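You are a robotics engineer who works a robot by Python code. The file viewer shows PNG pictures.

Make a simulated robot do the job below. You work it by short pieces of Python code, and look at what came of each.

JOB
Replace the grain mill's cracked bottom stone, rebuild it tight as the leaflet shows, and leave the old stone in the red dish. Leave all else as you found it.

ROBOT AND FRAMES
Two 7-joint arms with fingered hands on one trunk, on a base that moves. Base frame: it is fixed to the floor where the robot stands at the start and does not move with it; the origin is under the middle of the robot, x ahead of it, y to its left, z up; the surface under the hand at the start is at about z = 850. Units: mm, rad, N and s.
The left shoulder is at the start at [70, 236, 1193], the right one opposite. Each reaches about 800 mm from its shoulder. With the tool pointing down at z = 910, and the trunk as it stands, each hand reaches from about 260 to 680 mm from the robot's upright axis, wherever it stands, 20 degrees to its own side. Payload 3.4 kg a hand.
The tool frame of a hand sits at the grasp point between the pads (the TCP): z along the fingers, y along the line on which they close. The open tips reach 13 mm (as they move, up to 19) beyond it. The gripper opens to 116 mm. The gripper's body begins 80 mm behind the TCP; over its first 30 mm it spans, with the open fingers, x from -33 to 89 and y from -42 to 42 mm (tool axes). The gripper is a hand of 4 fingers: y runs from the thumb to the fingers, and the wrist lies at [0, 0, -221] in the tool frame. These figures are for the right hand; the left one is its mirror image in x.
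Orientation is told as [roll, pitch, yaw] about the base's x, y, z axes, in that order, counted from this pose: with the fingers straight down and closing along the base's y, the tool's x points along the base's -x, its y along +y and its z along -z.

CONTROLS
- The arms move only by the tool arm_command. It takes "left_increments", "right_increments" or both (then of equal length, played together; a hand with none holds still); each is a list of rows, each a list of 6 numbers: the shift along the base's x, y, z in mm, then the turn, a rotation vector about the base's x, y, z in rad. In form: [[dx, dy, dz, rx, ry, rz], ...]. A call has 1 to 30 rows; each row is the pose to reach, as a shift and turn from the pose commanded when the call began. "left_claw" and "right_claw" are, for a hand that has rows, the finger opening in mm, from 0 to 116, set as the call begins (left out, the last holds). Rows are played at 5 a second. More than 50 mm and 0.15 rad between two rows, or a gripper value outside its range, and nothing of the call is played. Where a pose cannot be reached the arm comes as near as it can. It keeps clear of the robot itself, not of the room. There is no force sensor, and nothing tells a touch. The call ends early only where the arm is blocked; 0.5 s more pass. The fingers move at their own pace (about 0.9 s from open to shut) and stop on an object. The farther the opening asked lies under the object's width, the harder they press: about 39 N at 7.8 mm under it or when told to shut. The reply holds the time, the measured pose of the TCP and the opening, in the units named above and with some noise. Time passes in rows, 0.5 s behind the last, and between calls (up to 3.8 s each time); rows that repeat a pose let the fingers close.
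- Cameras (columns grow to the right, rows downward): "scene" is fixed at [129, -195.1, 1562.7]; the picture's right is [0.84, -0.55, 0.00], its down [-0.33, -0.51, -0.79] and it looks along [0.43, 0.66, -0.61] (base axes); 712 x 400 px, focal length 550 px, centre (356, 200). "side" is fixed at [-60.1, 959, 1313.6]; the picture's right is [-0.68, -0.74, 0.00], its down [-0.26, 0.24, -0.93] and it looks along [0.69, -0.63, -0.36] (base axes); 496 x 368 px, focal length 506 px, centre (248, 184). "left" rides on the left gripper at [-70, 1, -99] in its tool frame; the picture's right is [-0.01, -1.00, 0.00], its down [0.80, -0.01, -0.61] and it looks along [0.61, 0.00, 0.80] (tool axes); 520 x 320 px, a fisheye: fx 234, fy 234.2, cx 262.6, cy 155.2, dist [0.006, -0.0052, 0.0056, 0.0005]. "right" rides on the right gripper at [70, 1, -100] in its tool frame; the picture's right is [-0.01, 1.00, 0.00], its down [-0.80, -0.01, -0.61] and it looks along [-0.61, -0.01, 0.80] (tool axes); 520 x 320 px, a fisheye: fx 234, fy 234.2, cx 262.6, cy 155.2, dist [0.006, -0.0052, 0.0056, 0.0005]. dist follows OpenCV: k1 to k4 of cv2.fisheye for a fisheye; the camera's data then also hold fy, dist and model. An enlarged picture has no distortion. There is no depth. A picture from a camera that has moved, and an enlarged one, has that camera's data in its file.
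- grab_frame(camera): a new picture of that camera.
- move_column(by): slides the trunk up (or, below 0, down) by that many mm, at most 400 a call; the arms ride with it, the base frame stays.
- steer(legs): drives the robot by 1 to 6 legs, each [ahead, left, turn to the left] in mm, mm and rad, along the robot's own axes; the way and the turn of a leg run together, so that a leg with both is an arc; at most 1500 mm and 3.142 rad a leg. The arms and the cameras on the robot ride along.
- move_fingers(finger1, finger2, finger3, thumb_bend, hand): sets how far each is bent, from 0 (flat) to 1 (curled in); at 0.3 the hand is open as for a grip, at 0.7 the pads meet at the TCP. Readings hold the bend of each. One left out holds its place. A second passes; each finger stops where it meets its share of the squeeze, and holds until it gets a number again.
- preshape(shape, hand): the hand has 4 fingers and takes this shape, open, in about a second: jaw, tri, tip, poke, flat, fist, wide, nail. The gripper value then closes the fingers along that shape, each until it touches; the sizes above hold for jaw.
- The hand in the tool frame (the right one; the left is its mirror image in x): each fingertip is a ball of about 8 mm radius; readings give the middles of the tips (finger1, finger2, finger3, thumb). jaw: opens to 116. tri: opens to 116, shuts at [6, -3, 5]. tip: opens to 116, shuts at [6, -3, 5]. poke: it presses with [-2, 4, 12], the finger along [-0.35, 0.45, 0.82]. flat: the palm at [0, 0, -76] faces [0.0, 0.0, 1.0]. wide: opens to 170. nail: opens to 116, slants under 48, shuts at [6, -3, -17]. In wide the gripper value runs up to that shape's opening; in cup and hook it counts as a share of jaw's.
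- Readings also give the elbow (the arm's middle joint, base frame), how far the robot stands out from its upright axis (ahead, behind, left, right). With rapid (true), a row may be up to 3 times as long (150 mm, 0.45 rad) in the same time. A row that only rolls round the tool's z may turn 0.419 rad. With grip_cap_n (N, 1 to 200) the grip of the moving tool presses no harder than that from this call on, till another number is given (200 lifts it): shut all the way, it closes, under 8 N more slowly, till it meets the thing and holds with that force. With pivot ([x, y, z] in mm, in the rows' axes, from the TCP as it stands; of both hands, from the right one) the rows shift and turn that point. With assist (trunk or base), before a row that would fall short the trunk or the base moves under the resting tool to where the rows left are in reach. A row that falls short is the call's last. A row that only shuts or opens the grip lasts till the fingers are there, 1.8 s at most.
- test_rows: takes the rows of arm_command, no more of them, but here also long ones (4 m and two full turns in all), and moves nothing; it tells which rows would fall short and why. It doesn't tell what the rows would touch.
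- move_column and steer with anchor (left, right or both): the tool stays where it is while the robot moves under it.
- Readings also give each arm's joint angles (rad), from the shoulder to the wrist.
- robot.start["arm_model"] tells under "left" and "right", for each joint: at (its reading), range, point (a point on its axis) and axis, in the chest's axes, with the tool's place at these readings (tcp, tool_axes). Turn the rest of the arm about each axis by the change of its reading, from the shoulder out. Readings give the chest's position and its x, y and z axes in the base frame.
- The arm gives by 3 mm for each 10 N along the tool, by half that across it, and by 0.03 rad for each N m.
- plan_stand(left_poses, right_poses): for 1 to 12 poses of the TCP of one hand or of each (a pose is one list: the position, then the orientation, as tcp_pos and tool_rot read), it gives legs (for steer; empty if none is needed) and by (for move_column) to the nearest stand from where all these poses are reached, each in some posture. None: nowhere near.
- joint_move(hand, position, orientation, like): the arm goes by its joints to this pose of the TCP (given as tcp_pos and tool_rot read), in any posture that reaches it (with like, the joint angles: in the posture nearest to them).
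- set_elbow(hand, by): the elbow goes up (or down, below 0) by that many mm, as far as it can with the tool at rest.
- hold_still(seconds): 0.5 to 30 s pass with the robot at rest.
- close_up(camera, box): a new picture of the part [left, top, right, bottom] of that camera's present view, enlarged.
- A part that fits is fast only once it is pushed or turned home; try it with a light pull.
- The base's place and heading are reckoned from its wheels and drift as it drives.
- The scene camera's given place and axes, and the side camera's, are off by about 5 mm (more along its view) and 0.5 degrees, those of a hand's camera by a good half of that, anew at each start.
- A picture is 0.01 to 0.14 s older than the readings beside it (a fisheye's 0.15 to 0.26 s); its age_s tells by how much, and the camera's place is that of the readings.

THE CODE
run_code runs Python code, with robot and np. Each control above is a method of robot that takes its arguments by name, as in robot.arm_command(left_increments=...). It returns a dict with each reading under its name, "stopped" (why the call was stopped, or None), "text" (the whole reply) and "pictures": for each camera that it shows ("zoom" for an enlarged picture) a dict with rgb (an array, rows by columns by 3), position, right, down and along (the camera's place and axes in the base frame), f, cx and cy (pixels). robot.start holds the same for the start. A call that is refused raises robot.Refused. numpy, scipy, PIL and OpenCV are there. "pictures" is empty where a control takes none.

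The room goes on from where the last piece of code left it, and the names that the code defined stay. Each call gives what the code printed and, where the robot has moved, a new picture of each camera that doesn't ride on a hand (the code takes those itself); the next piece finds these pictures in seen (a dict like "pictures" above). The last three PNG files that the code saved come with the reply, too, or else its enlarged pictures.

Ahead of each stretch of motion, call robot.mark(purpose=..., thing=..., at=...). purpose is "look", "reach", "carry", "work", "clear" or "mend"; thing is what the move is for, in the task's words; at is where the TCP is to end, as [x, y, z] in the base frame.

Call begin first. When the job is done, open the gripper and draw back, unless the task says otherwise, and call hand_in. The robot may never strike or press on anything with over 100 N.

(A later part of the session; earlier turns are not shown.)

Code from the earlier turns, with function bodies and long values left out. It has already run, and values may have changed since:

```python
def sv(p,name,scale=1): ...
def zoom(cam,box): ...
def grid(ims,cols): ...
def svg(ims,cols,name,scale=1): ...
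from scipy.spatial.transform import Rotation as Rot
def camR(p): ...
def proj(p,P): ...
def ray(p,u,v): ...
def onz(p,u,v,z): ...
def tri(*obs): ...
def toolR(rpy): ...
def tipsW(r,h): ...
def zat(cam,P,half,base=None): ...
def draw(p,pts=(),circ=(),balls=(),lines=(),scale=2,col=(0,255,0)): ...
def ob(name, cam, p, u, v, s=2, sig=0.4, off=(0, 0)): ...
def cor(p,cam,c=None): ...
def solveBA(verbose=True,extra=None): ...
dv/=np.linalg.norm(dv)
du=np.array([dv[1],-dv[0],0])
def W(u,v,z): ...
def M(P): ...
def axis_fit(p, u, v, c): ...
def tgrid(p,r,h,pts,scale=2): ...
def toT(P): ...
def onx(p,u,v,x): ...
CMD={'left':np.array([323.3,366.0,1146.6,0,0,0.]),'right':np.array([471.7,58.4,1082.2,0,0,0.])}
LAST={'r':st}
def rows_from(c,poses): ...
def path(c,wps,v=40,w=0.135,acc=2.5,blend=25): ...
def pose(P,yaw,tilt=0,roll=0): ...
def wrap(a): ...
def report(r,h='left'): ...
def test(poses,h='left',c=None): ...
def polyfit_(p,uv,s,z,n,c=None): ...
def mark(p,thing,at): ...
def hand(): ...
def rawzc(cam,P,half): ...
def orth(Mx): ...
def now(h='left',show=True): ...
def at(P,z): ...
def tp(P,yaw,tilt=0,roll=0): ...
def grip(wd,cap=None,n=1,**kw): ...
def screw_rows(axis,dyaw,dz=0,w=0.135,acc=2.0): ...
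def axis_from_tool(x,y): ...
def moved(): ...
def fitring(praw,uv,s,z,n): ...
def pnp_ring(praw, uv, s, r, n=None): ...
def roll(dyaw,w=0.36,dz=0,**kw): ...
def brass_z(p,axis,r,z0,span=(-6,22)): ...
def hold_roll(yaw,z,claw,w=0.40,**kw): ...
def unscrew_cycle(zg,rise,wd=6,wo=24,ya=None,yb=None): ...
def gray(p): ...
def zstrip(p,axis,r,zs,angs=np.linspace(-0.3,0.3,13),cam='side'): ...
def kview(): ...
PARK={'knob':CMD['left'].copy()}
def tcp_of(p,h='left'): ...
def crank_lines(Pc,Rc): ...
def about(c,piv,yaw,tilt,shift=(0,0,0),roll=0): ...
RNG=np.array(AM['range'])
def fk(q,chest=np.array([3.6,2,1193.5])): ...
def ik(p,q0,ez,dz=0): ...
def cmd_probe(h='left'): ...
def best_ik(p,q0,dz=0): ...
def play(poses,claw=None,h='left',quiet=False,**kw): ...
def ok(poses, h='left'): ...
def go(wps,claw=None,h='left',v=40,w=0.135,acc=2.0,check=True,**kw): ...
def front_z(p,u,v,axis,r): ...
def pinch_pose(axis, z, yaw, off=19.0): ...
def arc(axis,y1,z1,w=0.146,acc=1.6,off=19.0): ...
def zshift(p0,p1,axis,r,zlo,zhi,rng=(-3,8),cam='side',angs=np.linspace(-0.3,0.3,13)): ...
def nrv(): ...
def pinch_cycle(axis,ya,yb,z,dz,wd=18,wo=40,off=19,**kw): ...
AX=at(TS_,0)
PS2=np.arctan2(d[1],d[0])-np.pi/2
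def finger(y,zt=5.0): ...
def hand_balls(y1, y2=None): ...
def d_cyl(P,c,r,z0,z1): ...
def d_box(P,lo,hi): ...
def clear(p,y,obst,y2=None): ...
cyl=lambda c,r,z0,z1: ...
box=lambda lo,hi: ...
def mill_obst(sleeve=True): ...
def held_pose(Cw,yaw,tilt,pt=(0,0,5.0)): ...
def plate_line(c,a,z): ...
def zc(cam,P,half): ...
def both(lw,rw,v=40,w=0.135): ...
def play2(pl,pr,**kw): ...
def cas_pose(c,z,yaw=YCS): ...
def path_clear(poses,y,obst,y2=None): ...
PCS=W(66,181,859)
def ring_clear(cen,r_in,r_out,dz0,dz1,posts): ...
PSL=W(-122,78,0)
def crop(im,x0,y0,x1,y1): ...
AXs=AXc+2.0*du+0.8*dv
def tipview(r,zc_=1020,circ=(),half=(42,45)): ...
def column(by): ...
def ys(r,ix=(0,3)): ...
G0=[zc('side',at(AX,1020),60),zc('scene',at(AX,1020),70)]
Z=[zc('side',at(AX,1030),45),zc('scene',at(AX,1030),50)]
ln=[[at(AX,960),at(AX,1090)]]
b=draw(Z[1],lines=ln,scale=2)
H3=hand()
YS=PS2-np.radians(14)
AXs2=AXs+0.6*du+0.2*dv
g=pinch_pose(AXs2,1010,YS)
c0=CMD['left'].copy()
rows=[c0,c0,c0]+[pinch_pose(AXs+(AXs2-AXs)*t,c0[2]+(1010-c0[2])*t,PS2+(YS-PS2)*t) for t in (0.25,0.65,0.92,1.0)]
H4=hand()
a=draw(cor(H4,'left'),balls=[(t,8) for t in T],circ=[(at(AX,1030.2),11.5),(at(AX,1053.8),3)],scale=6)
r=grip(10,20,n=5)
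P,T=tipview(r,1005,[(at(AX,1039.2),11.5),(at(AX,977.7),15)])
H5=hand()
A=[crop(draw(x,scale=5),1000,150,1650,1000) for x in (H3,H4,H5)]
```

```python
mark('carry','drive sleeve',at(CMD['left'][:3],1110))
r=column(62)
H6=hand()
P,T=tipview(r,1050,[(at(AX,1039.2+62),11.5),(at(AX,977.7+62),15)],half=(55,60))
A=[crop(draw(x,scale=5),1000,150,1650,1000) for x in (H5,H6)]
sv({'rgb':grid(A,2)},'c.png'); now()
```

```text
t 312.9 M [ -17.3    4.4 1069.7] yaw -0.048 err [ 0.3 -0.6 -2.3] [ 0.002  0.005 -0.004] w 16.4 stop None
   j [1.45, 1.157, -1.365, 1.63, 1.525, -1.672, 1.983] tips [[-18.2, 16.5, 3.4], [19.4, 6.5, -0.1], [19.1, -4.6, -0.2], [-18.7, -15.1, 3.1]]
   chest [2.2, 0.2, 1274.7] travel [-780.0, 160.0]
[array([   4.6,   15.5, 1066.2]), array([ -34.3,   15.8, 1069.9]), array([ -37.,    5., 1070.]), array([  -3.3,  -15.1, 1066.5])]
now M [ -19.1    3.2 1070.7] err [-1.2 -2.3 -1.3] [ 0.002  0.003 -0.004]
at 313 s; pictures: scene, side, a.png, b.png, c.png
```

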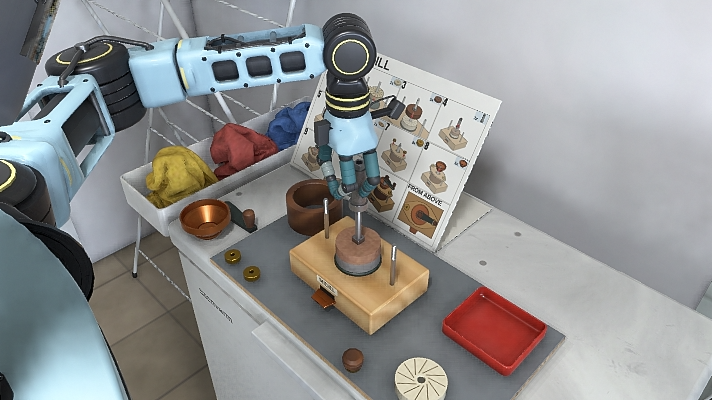

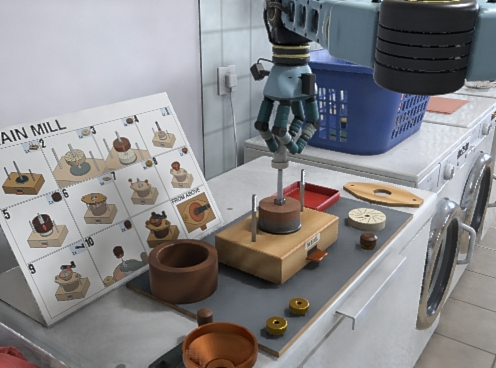

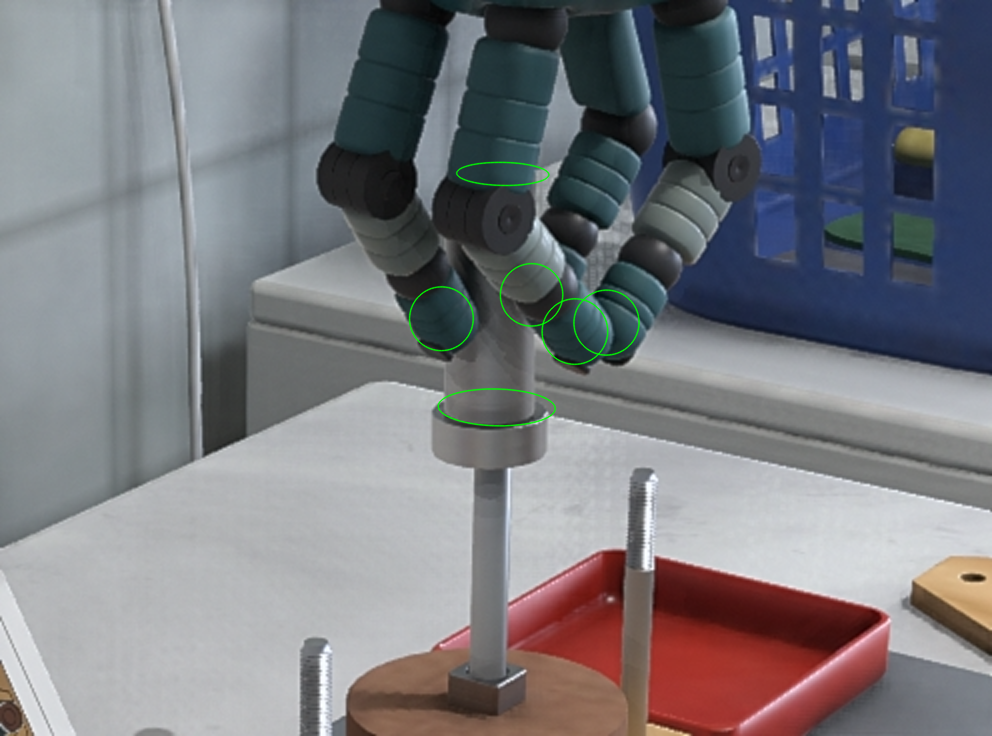

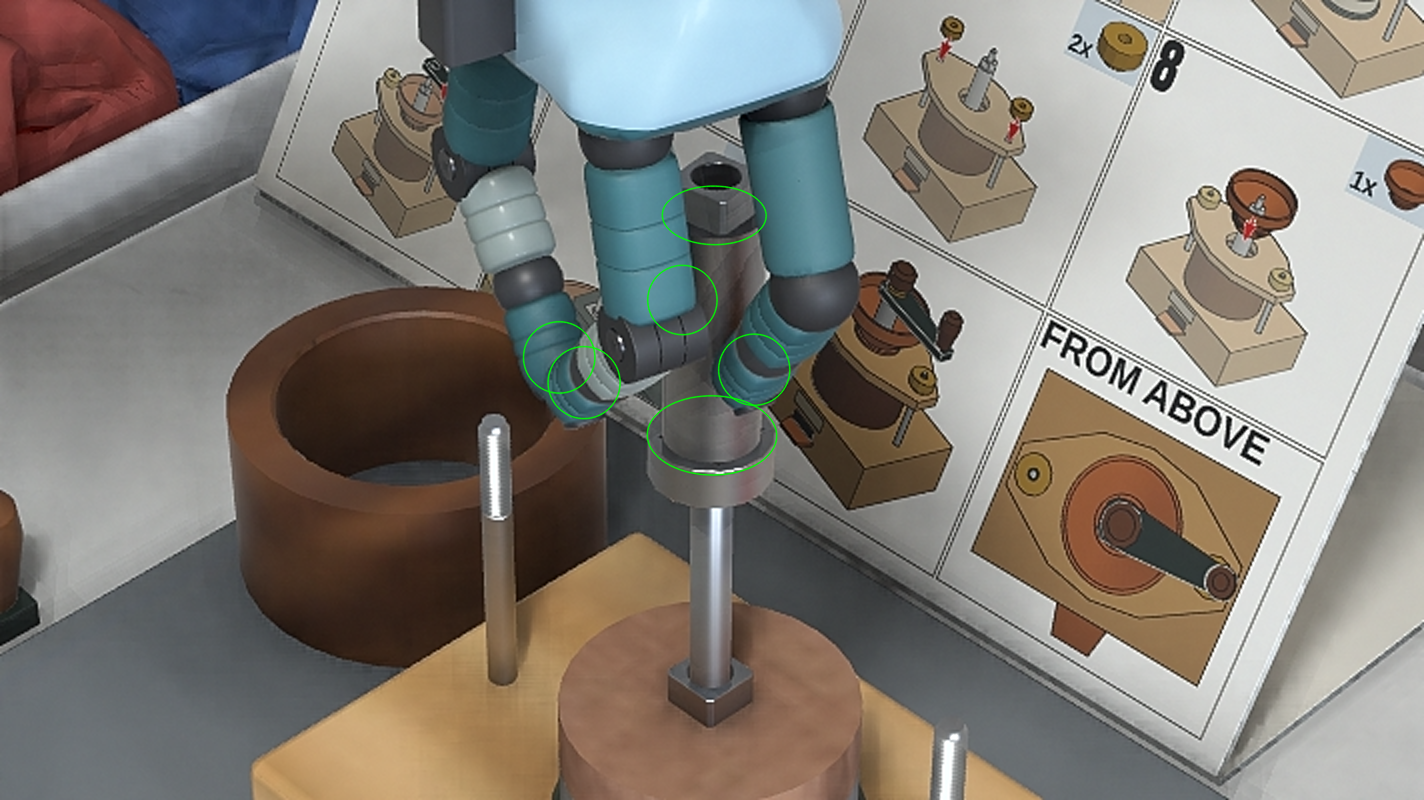

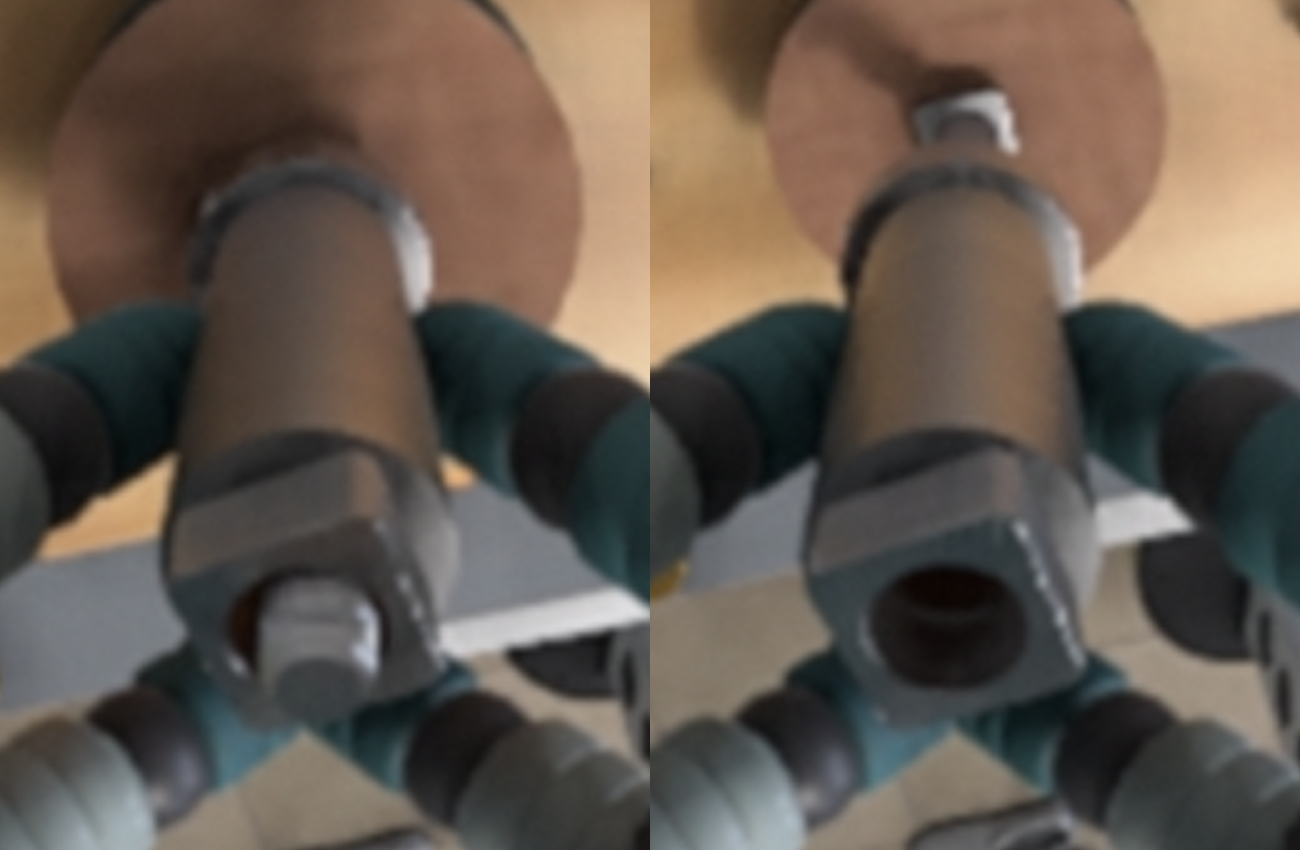

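```python
SLV_H=H6
up=CMD['left'].copy(); up[2]=1128
w1=pinch_pose(W(-65,28,0),1105,YS); w2=pinch_pose(PSL,975,YS); w3=pinch_pose(PSL,907,YS)
wps=[(up,18),(w1,32),(w2,38),(w3,22)]
pp=path(CMD['left'],wps,40,0.135,2.0)
for p in pp: print(M(p[:3]+19*np.array([np.cos(p[5]),np.sin(p[5]),-43.5/19])).round(1),end=' ')
print(path_clear(pp,16,mill_obst(False),5))
mark('carry','drive sleeve',w3)
r=go(wps)
a=zc('side',at(PSL,890),50); b=zc('scene',at(PSL,890),60)
svg([draw(a,circ=[(at(PSL,859),15),(at(PSL,863.5),15)],scale=2),draw(b,circ=[(at(PSL,859),15)],scale=2)[:736,200:1200]],2,'a.png',0.8)
H7=hand(); A=[crop(draw(x,scale=5),1000,150,1650,1000) for x in (H6,H7)]
sv({'rgb':grid(A,2)},'c.png'); now()
```

```text
[   0.9    0.2 1032.6] [   0.9    0.2 1045.2] [   0.9    0.2 1062.7] [  -3.1    1.9 1076.1] [ -20.     9.  1076.9] [ -46.2   20.3 1067.2] [ -67.9   32.1 1048.4] [ -83.5   44.2 1019.3] [-97.4  56.5 987.5] [-111.1   68.5  955.9] [-119.9   76.1  928. ] [-122.    78.   905.1] [-122.    78.   883.8] [-122.    78.   868.5] [-122.    78.   863.5] [(11.5, 'spindle', 'tip'), (33.7, 'base', 'mid'), (47.0, 'studL', 'cam'), (84.4, 'studR', 'tip')]
t 316.4 M [-141.6   81.9  906.6] yaw -0.048 err [-1.  -1.3 -0.4] [ 0.004  0.005 -0.004] w 16.3 stop None
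   j [1.073, 1.573, -1.548, 1.981, 1.367, -1.141, 1.974] tips [[-18.2, 16.5, 3.4], [19.4, 6.5, -0.1], [19.1, -4.6, -0.2], [-18.7, -15.1, 3.1]]
now M [-143.    83.1  906.8] err [-2.7 -0.4 -0.2] [ 0.003  0.005 -0.005]
at 316 s; pictures: scene, side, a.png, c.png
```

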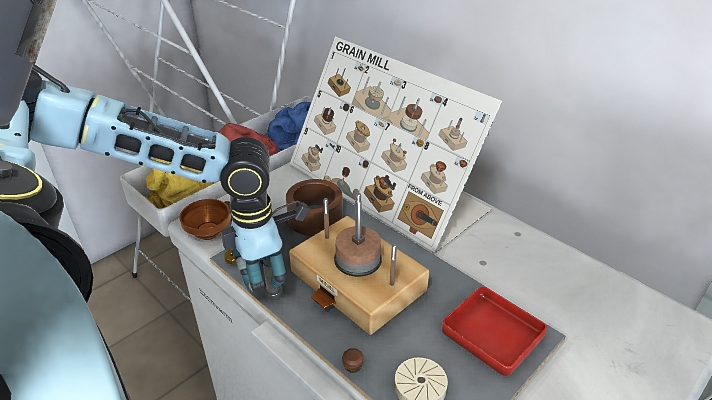

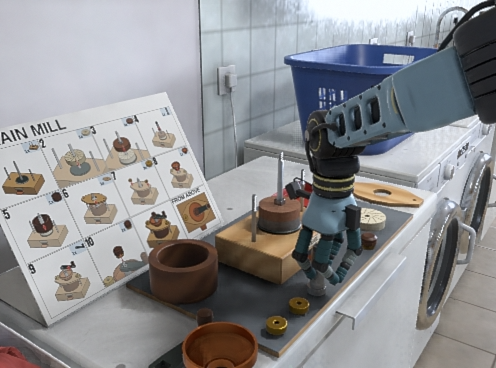

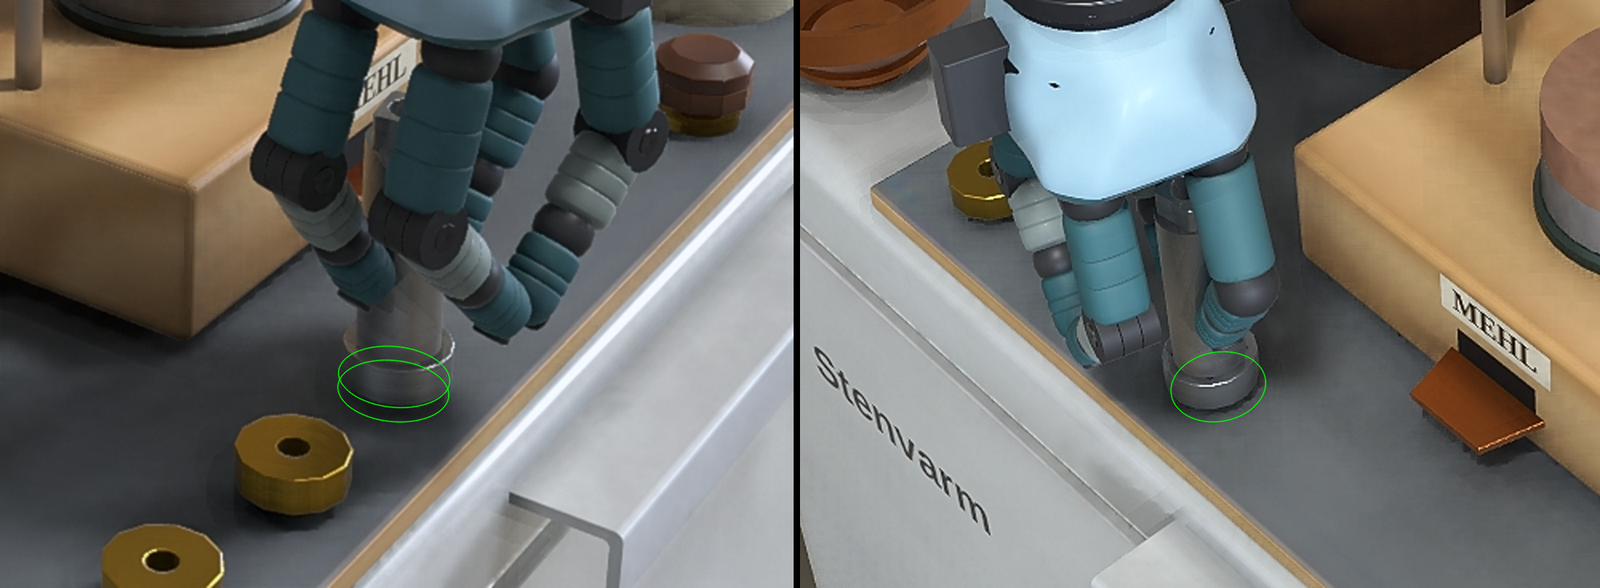

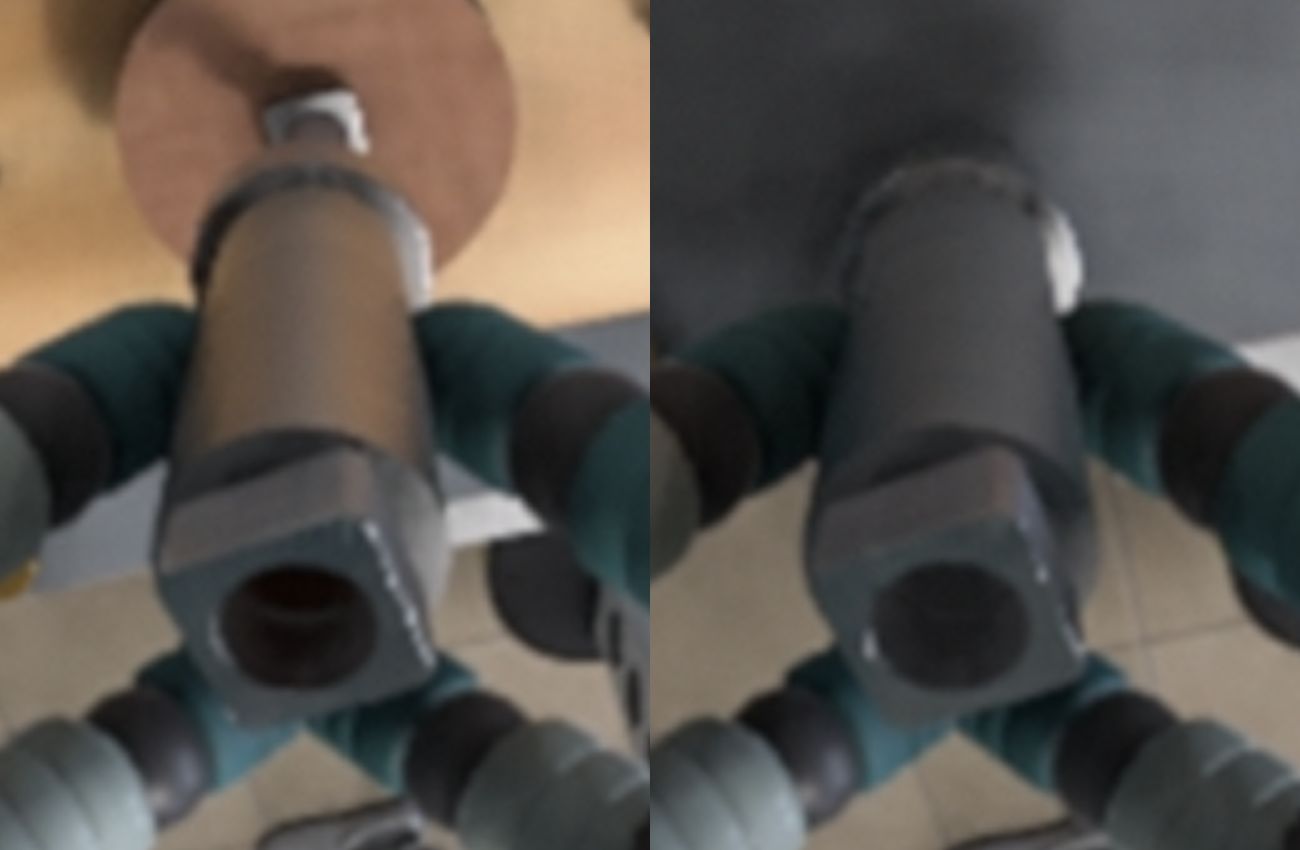

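```python
PSLr=W(-124,78,0)
OB={'casing':cyl(PCS,55,859,917),'nutL':cyl(W(-123,138,0),15,859,874),'nutR':cyl(W(-123,198,0),15,859,874),'sleeve':cyl(PSLr,12,859,940),
 'handle':cyl(W(-39,256,0),12,851,899),'crank':box([-53,243,851],[-24,358,861]),'hopper':cyl(W(-104,305,0),47,875,899),'knob':cyl(W(-127,-115,0),16,859,885),
 'new':cyl(W(-85.6,-210.5,0),37.5,859,878.4),'dish':box([5,-291,859],[125,-168,880]),'spout':box([-103,-18,872],[-70,18,900]),'mat':box([-149,-314,800],[149,234,859])}
def obs(ex=(),sleeve=False): return mill_obst(sleeve)+[(k,f,None) for k,f in OB.items() if k not in ex]
print('grip on mill')
for th in (50,55,60):
    for d in (-12,-8,-5,0,5,8,12):
        p=held_pose(at(AX,948.5),PS2+np.radians(d),np.radians(th),(19,0,5))
        print(th,d,clear(p,51,obs())[:3])
res=[]
for th in (55,):
  for u in range(-90,-10,10):
    for v in range(150,200,5):
        for d in range(-60,41,10):
            c=W(u,v,868); p=held_pose(c,PS2+np.radians(d),np.radians(th),(19,0,5))
            cl=[x for x in clear(p,51,obs(['mat']))]
            st=min(float(f(np.array([at(c,865)]))[0]) for n,f,_ in obs(['mat']))-37.5
            res.append((min(cl[0][0],st),u,v,d,cl[0],round(st,1)))
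res.sort(reverse=True)
for x in res[:15]: print(x)
```

```text
grip on mill
50 -12 [(7.8, 'studL', 'prox'), (11.1, 'studR', 'mid'), (26.5, 'base', 'tip')]
50 -8 [(8.5, 'studL', 'prox'), (11.1, 'studR', 'mid'), (26.5, 'base', 'tip')]
50 -5 [(9.6, 'studL', 'prox'), (10.8, 'studR', 'mid'), (26.5, 'base', 'tip')]
50 0 [(10.0, 'studR', 'mid'), (10.5, 'studL', 'mid'), (26.5, 'base', 'tip')]
50 5 [(9.1, 'studR', 'prox'), (11.4, 'studL', 'mid'), (26.5, 'base', 'tip')]
50 8 [(8.0, 'studR', 'prox'), (11.6, 'studL', 'mid'), (26.5, 'base', 'tip')]
50 12 [(7.3, 'studR', 'prox'), (11.6, 'studL', 'mid'), (26.5, 'base', 'tip')]
55 -12 [(7.0, 'studL', 'prox'), (11.6, 'studR', 'tip'), (26.5, 'base', 'tip')]
55 -8 [(8.9, 'studL', 'prox'), (11.7, 'studR', 'mid'), (26.5, 'base', 'tip')]
55 -5 [(10.1, 'studL', 'mid'), (11.5, 'studR', 'mid'), (26.5, 'base', 'tip')]
55 0 [(10.7, 'studR', 'mid'), (11.2, 'studL', 'mid'), (26.5, 'base', 'tip')]
55 5 [(9.5, 'studR', 'mid'), (12.0, 'studL', 'mid'), (26.5, 'base', 'tip')]
55 8 [(8.5, 'studR', 'prox'), (12.2, 'studL', 'mid'), (26.5, 'base', 'tip')]
55 12 [(6.6, 'studR', 'prox'), (12.1, 'studL', 'tip'), (26.5, 'base', 'tip')]
60 -12 [(7.4, 'studL', 'prox'), (12.1, 'studR', 'tip'), (26.5, 'base', 'tip')]
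60 -8 [(9.6, 'studL', 'mid'), (12.3, 'studR', 'tip'), (26.5, 'base', 'tip')]
60 -5 [(10.6, 'studL', 'mid'), (12.1, 'studR', 'mid'), (26.5, 'base', 'tip')]
60 0 [(11.4, 'studR', 'mid'), (11.9, 'studL', 'mid'), (26.5, 'base', 'tip')]
60 5 [(10.1, 'studR', 'mid'), (12.6, 'studL', 'mid'), (26.5, 'base', 'tip')]
60 8 [(9.1, 'studR', 'mid'), (12.8, 'studL', 'tip'), (26.5, 'base', 'tip')]
60 12 [(7.0, 'studR', 'prox'), (12.6, 'studL', 'tip'), (26.5, 'base', 'tip')]
(10.1, -50, 175, 0, (10.1, 'handle', 'tip'), 23.7)
(10.1, -60, 175, 0, (10.1, 'handle', 'tip'), 14.6)
(9.5, -40, 175, 0, (9.5, 'handle', 'tip'), 13.7)
(9.5, -50, 175, -10, (9.5, 'handle', 'tip'), 23.7)
(8.8, -60, 175, -10, (8.8, 'nutL', 'mid'), 14.6)
(8.7, -60, 190, 30, (8.7, 'handle', 'tip'), 11.0)
(8.2, -60, 175, 10, (8.2, 'handle', 'tip'), 14.6)
(7.8, -40, 170, -10, (7.8, 'base', 'tip'), 14.1)
(7.8, -50, 170, -10, (7.8, 'base', 'tip'), 24.0)
(7.8, -60, 170, -10, (7.8, 'base', 'tip'), 16.4)
(7.3, -50, 170, 0, (7.3, 'base', 'mid'), 24.0)
(7.3, -60, 170, 0, (7.3, 'base', 'mid'), 16.4)
(7.3, -70, 170, 0, (7.3, 'base', 'mid'), 7.4)
(7.2, -60, 195, 30, (7.2, 'handle', 'tip'), 10.6)
(6.8, -70, 170, 10, (6.8, 'base', 'mid'), 7.4)
at 316 s; pictures: none, as the robot has not moved
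```

```python
TS=np.radians(55); YR=PS2-np.radians(10); dR=np.array([np.cos(YR),np.sin(YR),0])
def st_pose(c,z,yaw=None,tilt=None): return held_pose(at(c,z),YR if yaw is None else yaw,TS if tilt is None else tilt,(19,0,5))
rel=pinch_pose(PSL,902.3,YS)
w1=rel.copy(); w1[2]=972
AXr=AX+1.2*du+1.2*dv
w2=st_pose(AXr-75*dR+10*dv,985); w3=st_pose(AXr-30*dR,953); g=st_pose(AXr,949)
wps=[(w1,30),(w2,35),(w3,28),(g,16)]
pp=path(rel,wps,40,0.135,2.0)
print(len(pp)); print(path_clear(pp,52,obs(['mat'])+[('runner',cyl(AX,37.5,921,957.5),None)]))
print(ok(pp))
PRN=W(-50,175,0); YRP=PS2-np.radians(9)
```

```text
16
[(5.1, 'runner', 'tip'), (6.6, 'studL', 'prox'), (12.3, 'studR', 'mid'), (22.2, 'nutL', 'tip'), (26.2, 'spout', 'tip'), (27.0, 'base', 'tip'), (30.3, 'sleeve', 'prox'), (33.7, 'spindle', 'cam'), (49.4, 'nutR', 'tip'), (84.5, 'casing', 'tip'), (109.4, 'knob', 'mid'), (116.7, 'hopper', 'tip'), (125.2, 'handle', 'tip'), (126.6, 'crank', 'tip'), (128.9, 'dish', 'tip'), (146.0, 'new', 'tip')]
left hand would fall short: row 13, 14, 15, 16 (row 13: joint 3, 7 at its end (1 is at the shoulder); short by 11.0 mm and 0.0 rad; another posture of the arm reaches the last pose; with assist the robot looks for a place from which the rows are in reach)
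left fingertips at the last pose, as now bent (base frame): [[528.0, 382.0, 979.0], [503.0, 371.0, 950.0], [503.0, 360.0, 950.0], [528.0, 351.0, 979.0]]
False
at 316 s; pictures: scene, side
```

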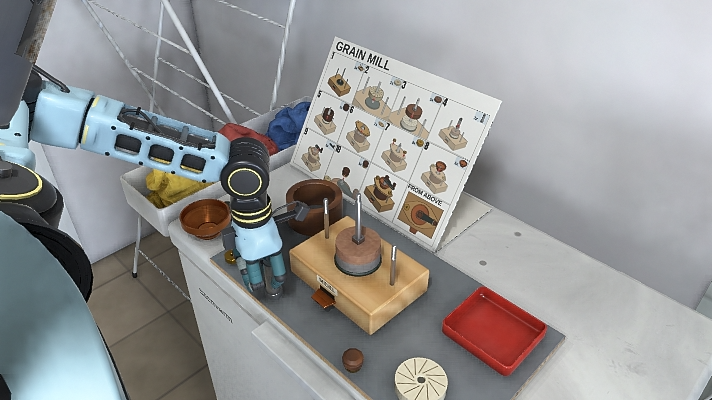

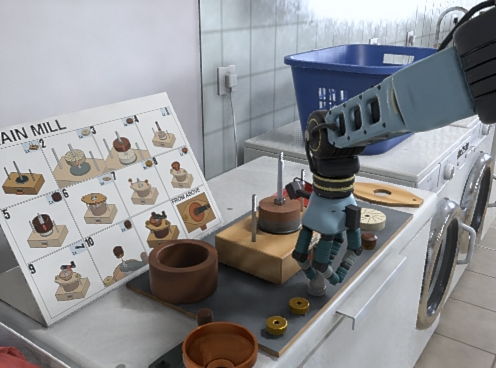

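```python
print(RNG.round(2)); q0=np.array(LAST['r']['left_joint angles']); print(q0, LAST['r']['chest position'], LAST['r']['left_elbow'])
def sweep(p,dz,q0):
    out=[]
    for ez in range(-260,61,40):
        q,e,err,m=ik(p,q0,1193.5+dz+ez,dz)
        if err<1: out.append((round(m,2),q.tolist(),e.tolist()))
    return out
for dz in (-80,0,80):
    for d in (-10,-25):
        print('dz',dz,'d',d)
        for x in sweep(st_pose(AXr,949,PS2+np.radians(d)),dz,q0): print('   ',x)
```

```text
[[-1.15  2.97]
 [-0.4   2.57]
 [-2.57  2.57]
 [ 0.03  2.51]
 [-2.86  2.86]
 [-2.01  2.01]
 [-3.    3.  ]]
[ 1.073  1.573 -1.548  1.981  1.367 -1.141  1.974] [1.7, 0.5, 1272.5] [97.1, 511.0, 1260.4]
dz -80 d -10
    (-0.46, [3.38, 3.03, -2.71, 2.29, 0.35, -1.63, 1.34], [161.0, 279.0, 858.0])
    (-0.25, [3.18, 2.55, -2.82, 2.29, 0.6, -1.42, 1.76], [107.0, 396.0, 894.0])
    (-0.27, [3.08, 2.32, -2.84, 2.29, 0.69, -1.28, 1.94], [88.0, 443.0, 934.0])
    (-0.26, [2.99, 2.13, -2.83, 2.29, 0.74, -1.16, 2.08], [76.0, 472.0, 974.0])
    (-0.21, [2.86, 1.97, -2.78, 2.29, 0.78, -1.06, 2.21], [70.0, 492.0, 1014.0])
    (-0.07, [2.66, 1.83, -2.64, 2.29, 0.8, -0.95, 2.33], [67.0, 504.0, 1054.0])
    (0.23, [2.12, 1.71, -2.17, 2.29, 0.8, -0.85, 2.46], [67.0, 510.0, 1094.0])
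    (0.23, [0.93, 1.7, -1.03, 2.29, 0.78, -0.75, 2.59], [70.0, 510.0, 1134.0])
    (0.23, [0.35, 1.82, -0.52, 2.29, 0.74, -0.65, 2.75], [76.0, 505.0, 1174.0])
dz -80 d -25
    (-0.46, [3.42, 2.96, -2.6, 2.18, 0.64, -1.7, 1.13], [169.0, 299.0, 865.0])
    (-0.23, [3.2, 2.57, -2.7, 2.18, 0.9, -1.42, 1.42], [110.0, 396.0, 894.0])
    (-0.16, [3.06, 2.33, -2.72, 2.18, 1.02, -1.22, 1.56], [82.0, 443.0, 934.0])
    (-0.14, [2.92, 2.15, -2.7, 2.18, 1.09, -1.06, 1.66], [66.0, 472.0, 974.0])
    (-0.06, [2.76, 1.99, -2.63, 2.18, 1.15, -0.92, 1.74], [57.0, 492.0, 1014.0])
    (0.12, [2.49, 1.86, -2.45, 2.18, 1.19, -0.78, 1.82], [52.0, 504.0, 1054.0])
    (0.33, [1.97, 1.76, -2.0, 2.18, 1.22, -0.65, 1.9], [51.0, 510.0, 1094.0])
    (0.33, [1.12, 1.75, -1.23, 2.18, 1.24, -0.51, 1.98], [54.0, 510.0, 1134.0])
    (0.33, [0.54, 1.85, -0.73, 2.18, 1.24, -0.38, 2.09], [61.0, 504.0, 1174.0])
dz 0 d -10
    (-0.29, [3.06, 2.85, -2.79, 2.22, 0.45, -1.26, 1.5], [78.0, 324.0, 934.0])
    (-0.31, [2.95, 2.53, -2.88, 2.22, 0.53, -1.11, 1.79], [56.0, 400.0, 973.0])
    (-0.35, [2.88, 2.31, -2.92, 2.22, 0.56, -1.0, 2.0], [51.0, 443.0, 1013.0])
    (-0.37, [2.81, 2.13, -2.94, 2.22, 0.56, -0.91, 2.18], [52.0, 472.0, 1054.0])
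    (-0.37, [2.73, 1.96, -2.93, 2.22, 0.54, -0.83, 2.35], [58.0, 492.0, 1094.0])
    (-0.31, [2.61, 1.8, -2.88, 2.22, 0.5, -0.75, 2.53], [67.0, 504.0, 1133.0])
    (0.1, [2.13, 1.65, -2.46, 2.22, 0.44, -0.69, 2.73], [79.0, 510.0, 1174.0])
    (0.04, [0.08, 1.68, -0.49, 2.22, 0.35, -0.63, 2.96], [95.0, 509.0, 1214.0])
    (-0.23, [-0.24, 1.84, -0.24, 2.22, 0.23, -0.58, 3.23], [114.0, 501.0, 1254.0])
dz 0 d -25
    (-0.31, [3.13, 2.88, -2.66, 2.12, 0.75, -1.36, 1.13], [95.0, 320.0, 934.0])
    (-0.2, [2.97, 2.54, -2.76, 2.12, 0.9, -1.11, 1.37], [59.0, 400.0, 973.0])
    (-0.23, [2.86, 2.33, -2.8, 2.12, 0.96, -0.94, 1.52], [47.0, 442.0, 1014.0])
    (-0.24, [2.76, 2.15, -2.81, 2.12, 1.0, -0.79, 1.64], [43.0, 471.0, 1054.0])
    (-0.21, [2.63, 1.98, -2.78, 2.12, 1.01, -0.66, 1.77], [45.0, 491.0, 1094.0])
    (-0.1, [2.43, 1.83, -2.66, 2.12, 0.99, -0.53, 1.92], [52.0, 504.0, 1134.0])
    (0.35, [1.9, 1.71, -2.22, 2.12, 0.92, -0.41, 2.1], [63.0, 510.0, 1174.0])
    (0.39, [0.58, 1.7, -0.98, 2.12, 0.75, -0.3, 2.39], [78.0, 510.0, 1214.0])
    (0.08, [-0.01, 1.84, -0.48, 2.12, 0.34, -0.21, 2.93], [97.0, 503.0, 1253.0])
dz 80 d -10
    (0.43, [-0.21, 0.28, 0.29, 2.08, 0.44, -0.97, 1.47], [43.0, 319.0, 1014.0])
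    (0.43, [-0.3, 0.61, 0.16, 2.08, 0.43, -0.84, 1.82], [34.0, 396.0, 1054.0])
    (0.43, [-0.33, 0.84, 0.07, 2.08, 0.39, -0.75, 2.1], [39.0, 441.0, 1094.0])
    (0.43, [-0.34, 1.04, -0.02, 2.08, 0.32, -0.69, 2.36], [52.0, 472.0, 1134.0])
    (0.38, [-0.3, 1.22, -0.15, 2.08, 0.23, -0.64, 2.62], [69.0, 492.0, 1174.0])
    (0.1, [-0.1, 1.4, -0.44, 2.08, 0.12, -0.61, 2.9], [91.0, 504.0, 1214.0])
    (-0.19, [1.37, 1.48, -1.99, 2.08, -0.0, -0.6, 3.19], [117.0, 506.0, 1254.0])
    (-0.51, [2.16, 1.32, -2.87, 2.08, -0.14, -0.62, 3.51], [148.0, 499.0, 1294.0])
    (-0.84, [2.27, 1.1, -3.08, 2.08, -0.27, -0.66, 3.85], [185.0, 479.0, 1334.0])
dz 80 d -25
    (-0.3, [2.99, 2.86, -2.73, 1.98, 0.8, -1.08, 1.04], [57.0, 323.0, 1014.0])
    (-0.31, [2.86, 2.54, -2.87, 1.98, 0.89, -0.85, 1.28], [37.0, 397.0, 1054.0])
    (-0.39, [2.79, 2.32, -2.96, 1.98, 0.92, -0.68, 1.47], [36.0, 440.0, 1094.0])
    (-0.46, [2.75, 2.12, -3.03, 1.98, 0.9, -0.54, 1.67], [43.0, 471.0, 1134.0])
    (-0.54, [2.71, 1.94, -3.1, 1.98, 0.81, -0.41, 1.91], [57.0, 492.0, 1174.0])
    (-0.65, [2.73, 1.76, -3.22, 1.98, 0.6, -0.3, 2.27], [75.0, 504.0, 1214.0])
    (-1.88, [3.86, 1.6, -4.45, 1.98, 0.16, -0.24, 2.85], [99.0, 509.0, 1254.0])
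    (-3.72, [5.51, 1.76, -6.21, 1.98, -3.55, 0.26, 6.72], [129.0, 504.0, 1294.0])
    (-1.12, [2.38, 1.15, -3.2, 1.98, -0.77, -0.38, 4.12], [167.0, 487.0, 1334.0])
at 316 s; pictures: none, as the robot has not moved
```

```python
qd=np.array([-0.33,0.84,0.07,2.08,0.39,-0.75,2.1])
def sw2(name,p,dzs,ezs=(-220,-180,-140,-100)):
    for dz in dzs:
        for ez in ezs:
            q,e,err,m=ik(p,qd,1193.5+dz+ez,dz)
            print(name,'dz',dz,'m',m,'err',err,q.tolist(),e.tolist())
DISH=W(65,-230,0); NEW=W(-85.6,-210.5,0)
sw2('mill',st_pose(AXr,940),(0,70),(-180,-120))
sw2('park',st_pose(PRN,868,YRP),(0,70,200),(-180,-120))
for d in (-10,-30,-45):
    sw2('dish%d'%d,st_pose(DISH,875,PS2+np.radians(d)),(0,130),(-180,-120))
    sw2('new%d'%d,st_pose(NEW,869,PS2+np.radians(d)),(0,130),(-180,-120))
```

```text
mill dz 0 m 0.3 err 0.0 [-0.28, 0.83, 0.21, 2.21, 0.54, -0.97, 2.0] [48.0, 442.0, 1014.0]
mill dz 0 m 0.3 err 0.0 [-0.37, 1.1, 0.18, 2.21, 0.52, -0.84, 2.28] [54.0, 483.0, 1074.0]
mill dz 70 m 0.43 err 0.0 [-0.33, 0.84, 0.07, 2.08, 0.39, -0.76, 2.09] [39.0, 441.0, 1084.0]
mill dz 70 m 0.43 err 0.0 [-0.33, 1.13, -0.08, 2.08, 0.28, -0.67, 2.48] [60.0, 483.0, 1144.0]
park dz 0 m 0.51 err 0.0 [-0.65, 0.63, 0.69, 1.91, 1.16, -0.71, 1.19] [-37.0, 413.0, 1014.0]
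park dz 0 m 0.26 err 0.0 [-0.89, 0.86, 0.68, 1.91, 1.23, -0.47, 1.36] [-43.0, 455.0, 1074.0]
park dz 70 m 0.52 err 0.0 [-0.63, 0.67, 0.5, 1.73, 1.25, -0.49, 1.05] [-30.0, 417.0, 1084.0]
park dz 70 m 0.32 err 0.0 [-0.83, 0.95, 0.41, 1.73, 1.31, -0.22, 1.28] [-22.0, 465.0, 1144.0]
park dz 200 m -2.9 err 0.0 [-0.36, 0.85, -0.11, 1.22, -3.46, -0.18, 5.9] [33.0, 440.0, 1214.0]
park dz 200 m 1.18 err 0.0 [0.07, 1.2, -1.06, 1.21, 1.4, 0.41, 1.6] [94.0, 482.0, 1274.0]
dish-10 dz 0 m 0.38 err 0.0 [0.66, 0.58, -0.96, 1.71, 0.06, -1.08, 2.63] [232.0, 367.0, 1013.0]
dish-10 dz 0 m 0.08 err 0.0 [0.99, 0.69, -1.38, 1.71, 0.17, -1.05, 2.92] [264.0, 390.0, 1074.0]
dish-10 dz 130 m -0.06 err 0.0 [0.74, 0.51, -1.35, 1.32, -0.14, -0.8, 3.06] [247.0, 346.0, 1144.0]
dish-10 dz 130 m -0.46 err 0.0 [1.11, 0.49, -1.91, 1.32, -0.01, -0.83, 3.46] [294.0, 341.0, 1204.0]
new-10 dz 0 m 0.12 err 0.0 [0.45, 0.81, -1.12, 2.24, -0.17, -1.34, 2.89] [172.0, 417.0, 1014.0]
new-10 dz 0 m -0.17 err 0.0 [0.91, 0.88, -1.58, 2.24, -0.06, -1.38, 3.17] [225.0, 429.0, 1074.0]
new-10 dz 130 m -0.31 err 0.0 [0.62, 0.73, -1.56, 1.84, -0.36, -1.15, 3.31] [201.0, 398.0, 1144.0]
new-10 dz 130 m -0.67 err 0.0 [1.1, 0.63, -2.13, 1.84, -0.19, -1.25, 3.67] [274.0, 377.0, 1203.0]
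dish-30 dz 0 m 0.81 err 0.0 [0.56, 0.67, -0.8, 1.7, 0.42, -0.78, 2.11] [210.0, 390.0, 1014.0]
dish-30 dz 0 m 0.53 err 0.0 [0.9, 0.82, -1.26, 1.7, 0.4, -0.67, 2.47] [238.0, 418.0, 1073.0]
dish-30 dz 130 m 0.43 err 0.0 [0.67, 0.61, -1.21, 1.32, 0.09, -0.41, 2.57] [228.0, 371.0, 1144.0]
dish-30 dz 130 m -0.31 err 0.0 [1.07, 0.63, -1.83, 1.32, -0.18, -0.42, 3.31] [275.0, 375.0, 1204.0]
new-30 dz 0 m 0.25 err 0.0 [0.13, 0.9, -0.73, 2.27, 0.06, -0.91, 2.43] [117.0, 438.0, 1013.0]
new-30 dz 0 m 0.21 err 0.0 [0.61, 1.07, -1.25, 2.27, 0.01, -0.9, 2.79] [167.0, 464.0, 1074.0]
new-30 dz 130 m 0.04 err 0.0 [0.37, 0.87, -1.24, 1.87, -0.38, -0.67, 2.96] [151.0, 427.0, 1144.0]
new-30 dz 130 m -0.44 err 0.0 [0.97, 0.86, -1.96, 1.87, -0.43, -0.82, 3.44] [230.0, 425.0, 1204.0]
dish-45 dz 0 m 0.9 err 0.0 [0.54, 0.67, -0.69, 1.61, 0.89, -0.7, 1.51] [206.0, 393.0, 1014.0]
dish-45 dz 0 m 0.9 err 0.0 [0.87, 0.85, -1.17, 1.61, 0.93, -0.49, 1.8] [231.0, 424.0, 1073.0]
dish-45 dz 130 m 1.02 err 0.0 [0.65, 0.62, -1.1, 1.21, 1.11, -0.26, 1.36] [226.0, 374.0, 1144.0]
dish-45 dz 130 m -0.35 err 0.0 [1.05, 0.66, -1.78, 1.21, -0.41, -0.07, 3.36] [270.0, 382.0, 1204.0]
new-45 dz 0 m 0.3 err 0.0 [0.01, 0.9, -0.51, 2.21, 0.51, -0.71, 1.88] [98.0, 442.0, 1013.0]
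new-45 dz 0 m 0.3 err 0.0 [0.4, 1.13, -0.96, 2.21, 0.34, -0.59, 2.31] [140.0, 474.0, 1074.0]
new-45 dz 130 m 0.6 err 0.0 [0.24, 0.9, -1.01, 1.82, -0.0, -0.34, 2.4] [130.0, 435.0, 1144.0]
new-45 dz 130 m -0.3 err 0.0 [0.86, 0.96, -1.78, 1.82, -0.54, -0.44, 3.3] [203.0, 445.0, 1204.0]
at 316 s; pictures: none, as the robot has not moved
```

```python
ch=np.array(LAST['r']['chest position']); dz=ch[2]-1193.5
w1=rel.copy(); w1[2]=985
qs,e,err,m=ik(w1,q0,1270,dz); print(qs,e,err,m)
for back,zz in ((60,985),(80,1000),(45,975)):
    pre=st_pose(AXr-back*dR,zz)
    qe,e,err,m=ik(pre,qd,1193.5+dz-175,dz); print(qe,e,err,m)
    PP=[]
    for t in np.linspace(0,1,21):
        P_,R_,pts=fk(qs+(qe-qs)*t,np.array([3.6,2,1193.5+dz]))
        eul=Rot.from_matrix(R_@toolR(np.zeros(3)).T).as_euler('xyz'); PP.append(np.r_[P_,eul])
    print([M(p[:3]).round(0).tolist() for p in PP[::3]])
    print(path_clear(PP,52,obs(['mat'])+[('runner',cyl(AX,37.5,921,957.5),None)])[:5])
```

```text
[ 1.47  1.67 -1.7   2.08  1.47 -1.37  1.94] [  72.  511. 1270.] 0.0 0.44
[-0.62  0.73  0.36  2.35  0.47 -0.84  1.98] [ -22.  426. 1098.] 0.0 0.17
[[-142.0, 82.0, 984.0], [-105.0, 29.0, 982.0], [-84.0, -44.0, 979.0], [-76.0, -111.0, 984.0], [-68.0, -146.0, 997.0], [-54.0, -131.0, 1008.0], [-46.0, -63.0, 1008.0]]
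[(7.6, 'spindle', 'tip'), (8.6, 'studR', 'tip'), (17.8, 'runner', 'tip'), (27.1, 'studL', 'tip'), (33.7, 'sleeve', 'tip')]
[-0.7   0.66  0.46  2.43  0.52 -0.87  1.92] [ -42.  415. 1098.] 0.0 0.08
[[-142.0, 82.0, 984.0], [-108.0, 20.0, 983.0], [-94.0, -62.0, 981.0], [-91.0, -132.0, 989.0], [-84.0, -165.0, 1007.0], [-70.0, -143.0, 1021.0], [-62.0, -62.0, 1021.0]]
[(18.7, 'spindle', 'tip'), (19.8, 'runner', 'tip'), (25.2, 'studR', 'tip'), (32.9, 'sleeve', 'tip'), (46.1, 'studL', 'tip')]
[-0.56  0.77  0.29  2.28  0.44 -0.81  2.03] [  -7.  433. 1098.] 0.0 0.23
[[-142.0, 82.0, 984.0], [-102.0, 34.0, 982.0], [-77.0, -33.0, 978.0], [-64.0, -96.0, 980.0], [-53.0, -131.0, 990.0], [-40.0, -121.0, 998.0], [-32.0, -59.0, 998.0]]
[(-2.4, 'spindle', 'tip'), (-1.6, 'studR', 'tip'), (9.9, 'runner', 'tip'), (13.7, 'studL', 'tip'), (35.0, 'sleeve', 'tip')]
at 316 s; pictures: none, as the robot has not moved
```

```python
def wrist(p): return p[:3]+toolR(p[3:])@np.array([0,0,-221.])
def from_wrist(w,yaw,tilt):
    p=pose([0,0,0],yaw,tilt); p[:3]=w+toolR(p[3:])@np.array([0,0,221.]); return p
w1=rel.copy(); w1[2]=965
g=st_pose(AXr,949)
print(wrist(w1),wrist(g))
cands={}
for nm,(u0,v0,z0,t0,bump) in {'a':(-105,15,985,0.15,15),'b':(-90,8,990,0.1,20),'c':(-80,5,1000,0.0,25)}.items():
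    A=pose(W(u0,v0,z0),YR,t0); wa,wg=wrist(A),wrist(g)
    mids=[from_wrist(wa+(wg-wa)*t+[0,0,bump*np.sin(np.pi*t)],YR,t0+(TS-t0)*t) for t in (0.33,0.66)]
    wps=[(w1,30),(A,35),(mids[0],30),(mids[1],25),(g,16)]
    pp=path(rel,wps,40,0.135,2.0); cands[nm]=wps
    print(nm,len(pp),path_clear(pp,52,obs(['mat'])+[('runner',cyl(AX,37.5,921,957.5),None)])[:5]); print(ok(pp))
```

```text
[ 354.535  417.213 1186.   ] [ 334.126  362.365 1094.192]
a 13 [(5.1, 'runner', 'tip'), (6.6, 'studL', 'prox'), (12.3, 'studR', 'mid'), (22.1, 'nutL', 'tip'), (24.1, 'sleeve', 'tip')]
True
b 14 [(5.1, 'runner', 'tip'), (6.6, 'studL', 'prox'), (11.9, 'studR', 'tip'), (21.9, 'nutL', 'tip'), (26.1, 'sleeve', 'tip')]
True
c 15 [(5.1, 'runner', 'tip'), (6.6, 'studL', 'prox'), (11.0, 'studR', 'tip'), (22.0, 'nutL', 'tip'), (26.2, 'spout', 'tip')]
True
at 316 s; pictures: scene, side
```

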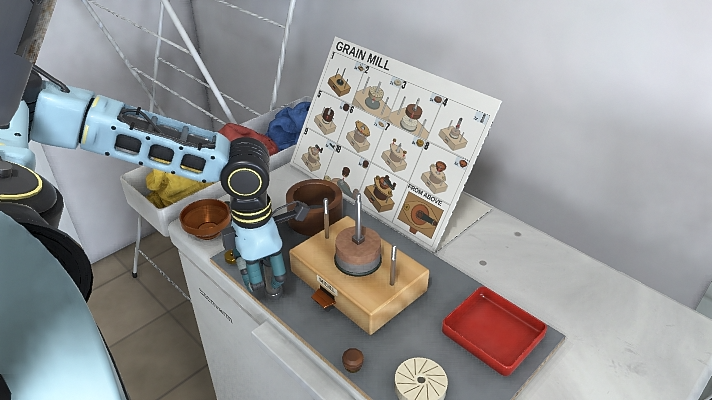

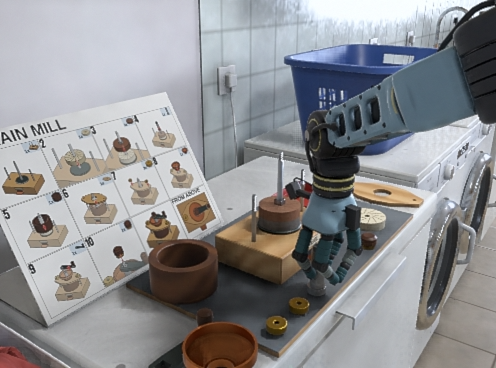

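```python
mark('carry','drive sleeve',rel)
r=go([(rel,5)])
PARK['sleeve']=CMD['left'].copy()
wps=cands['b'][:3]
mark('reach','upper stone',g)
c0=CMD['left'].copy()
pp=[c0,c0]+path(c0,wps,40,0.135,2.0)
print(ok(pp))
r=play(pp,claw=88)
print(r['left_elbow'],r['chest position'])
a=zc('side',at(PSL,900),60); b=zc('scene',at(PSL,900),70)
svg([a['rgb'],b['rgb'][:368]],2,'a.png'); sv(hand(),'c.png',2)
```

```text
t 317.5 M [-142.8   83.3  901.7] yaw -0.048 err [-2.4 -0.2 -0.6] [ 0.004  0.004 -0.004] w 16.3 stop None
   j [1.066, 1.567, -1.553, 1.976, 1.36, -1.127, 1.976] tips [[-18.2, 16.5, 3.4], [19.4, 6.5, -0.1], [19.1, -4.6, -0.2], [-18.7, -15.1, 3.1]]
True
t 321.3 M [-51.    3.3 983.7] yaw 0.022 err [-0.6 -0.2 -0.3] [0.005 0.005 0.001] w 86.9 stop None
   j [1.127, 1.487, -1.388, 2.096, 1.148, -1.075, 2.307] tips [[-18.7, 51.0, 5.6], [18.9, 51.6, 5.2], [18.7, -52.3, 4.5], [-19.3, -52.2, 3.9]]
[115.5, 506.4, 1256.0] [1.8, 0.3, 1272.5]
at 321 s; pictures: scene, side, a.png, c.png
```

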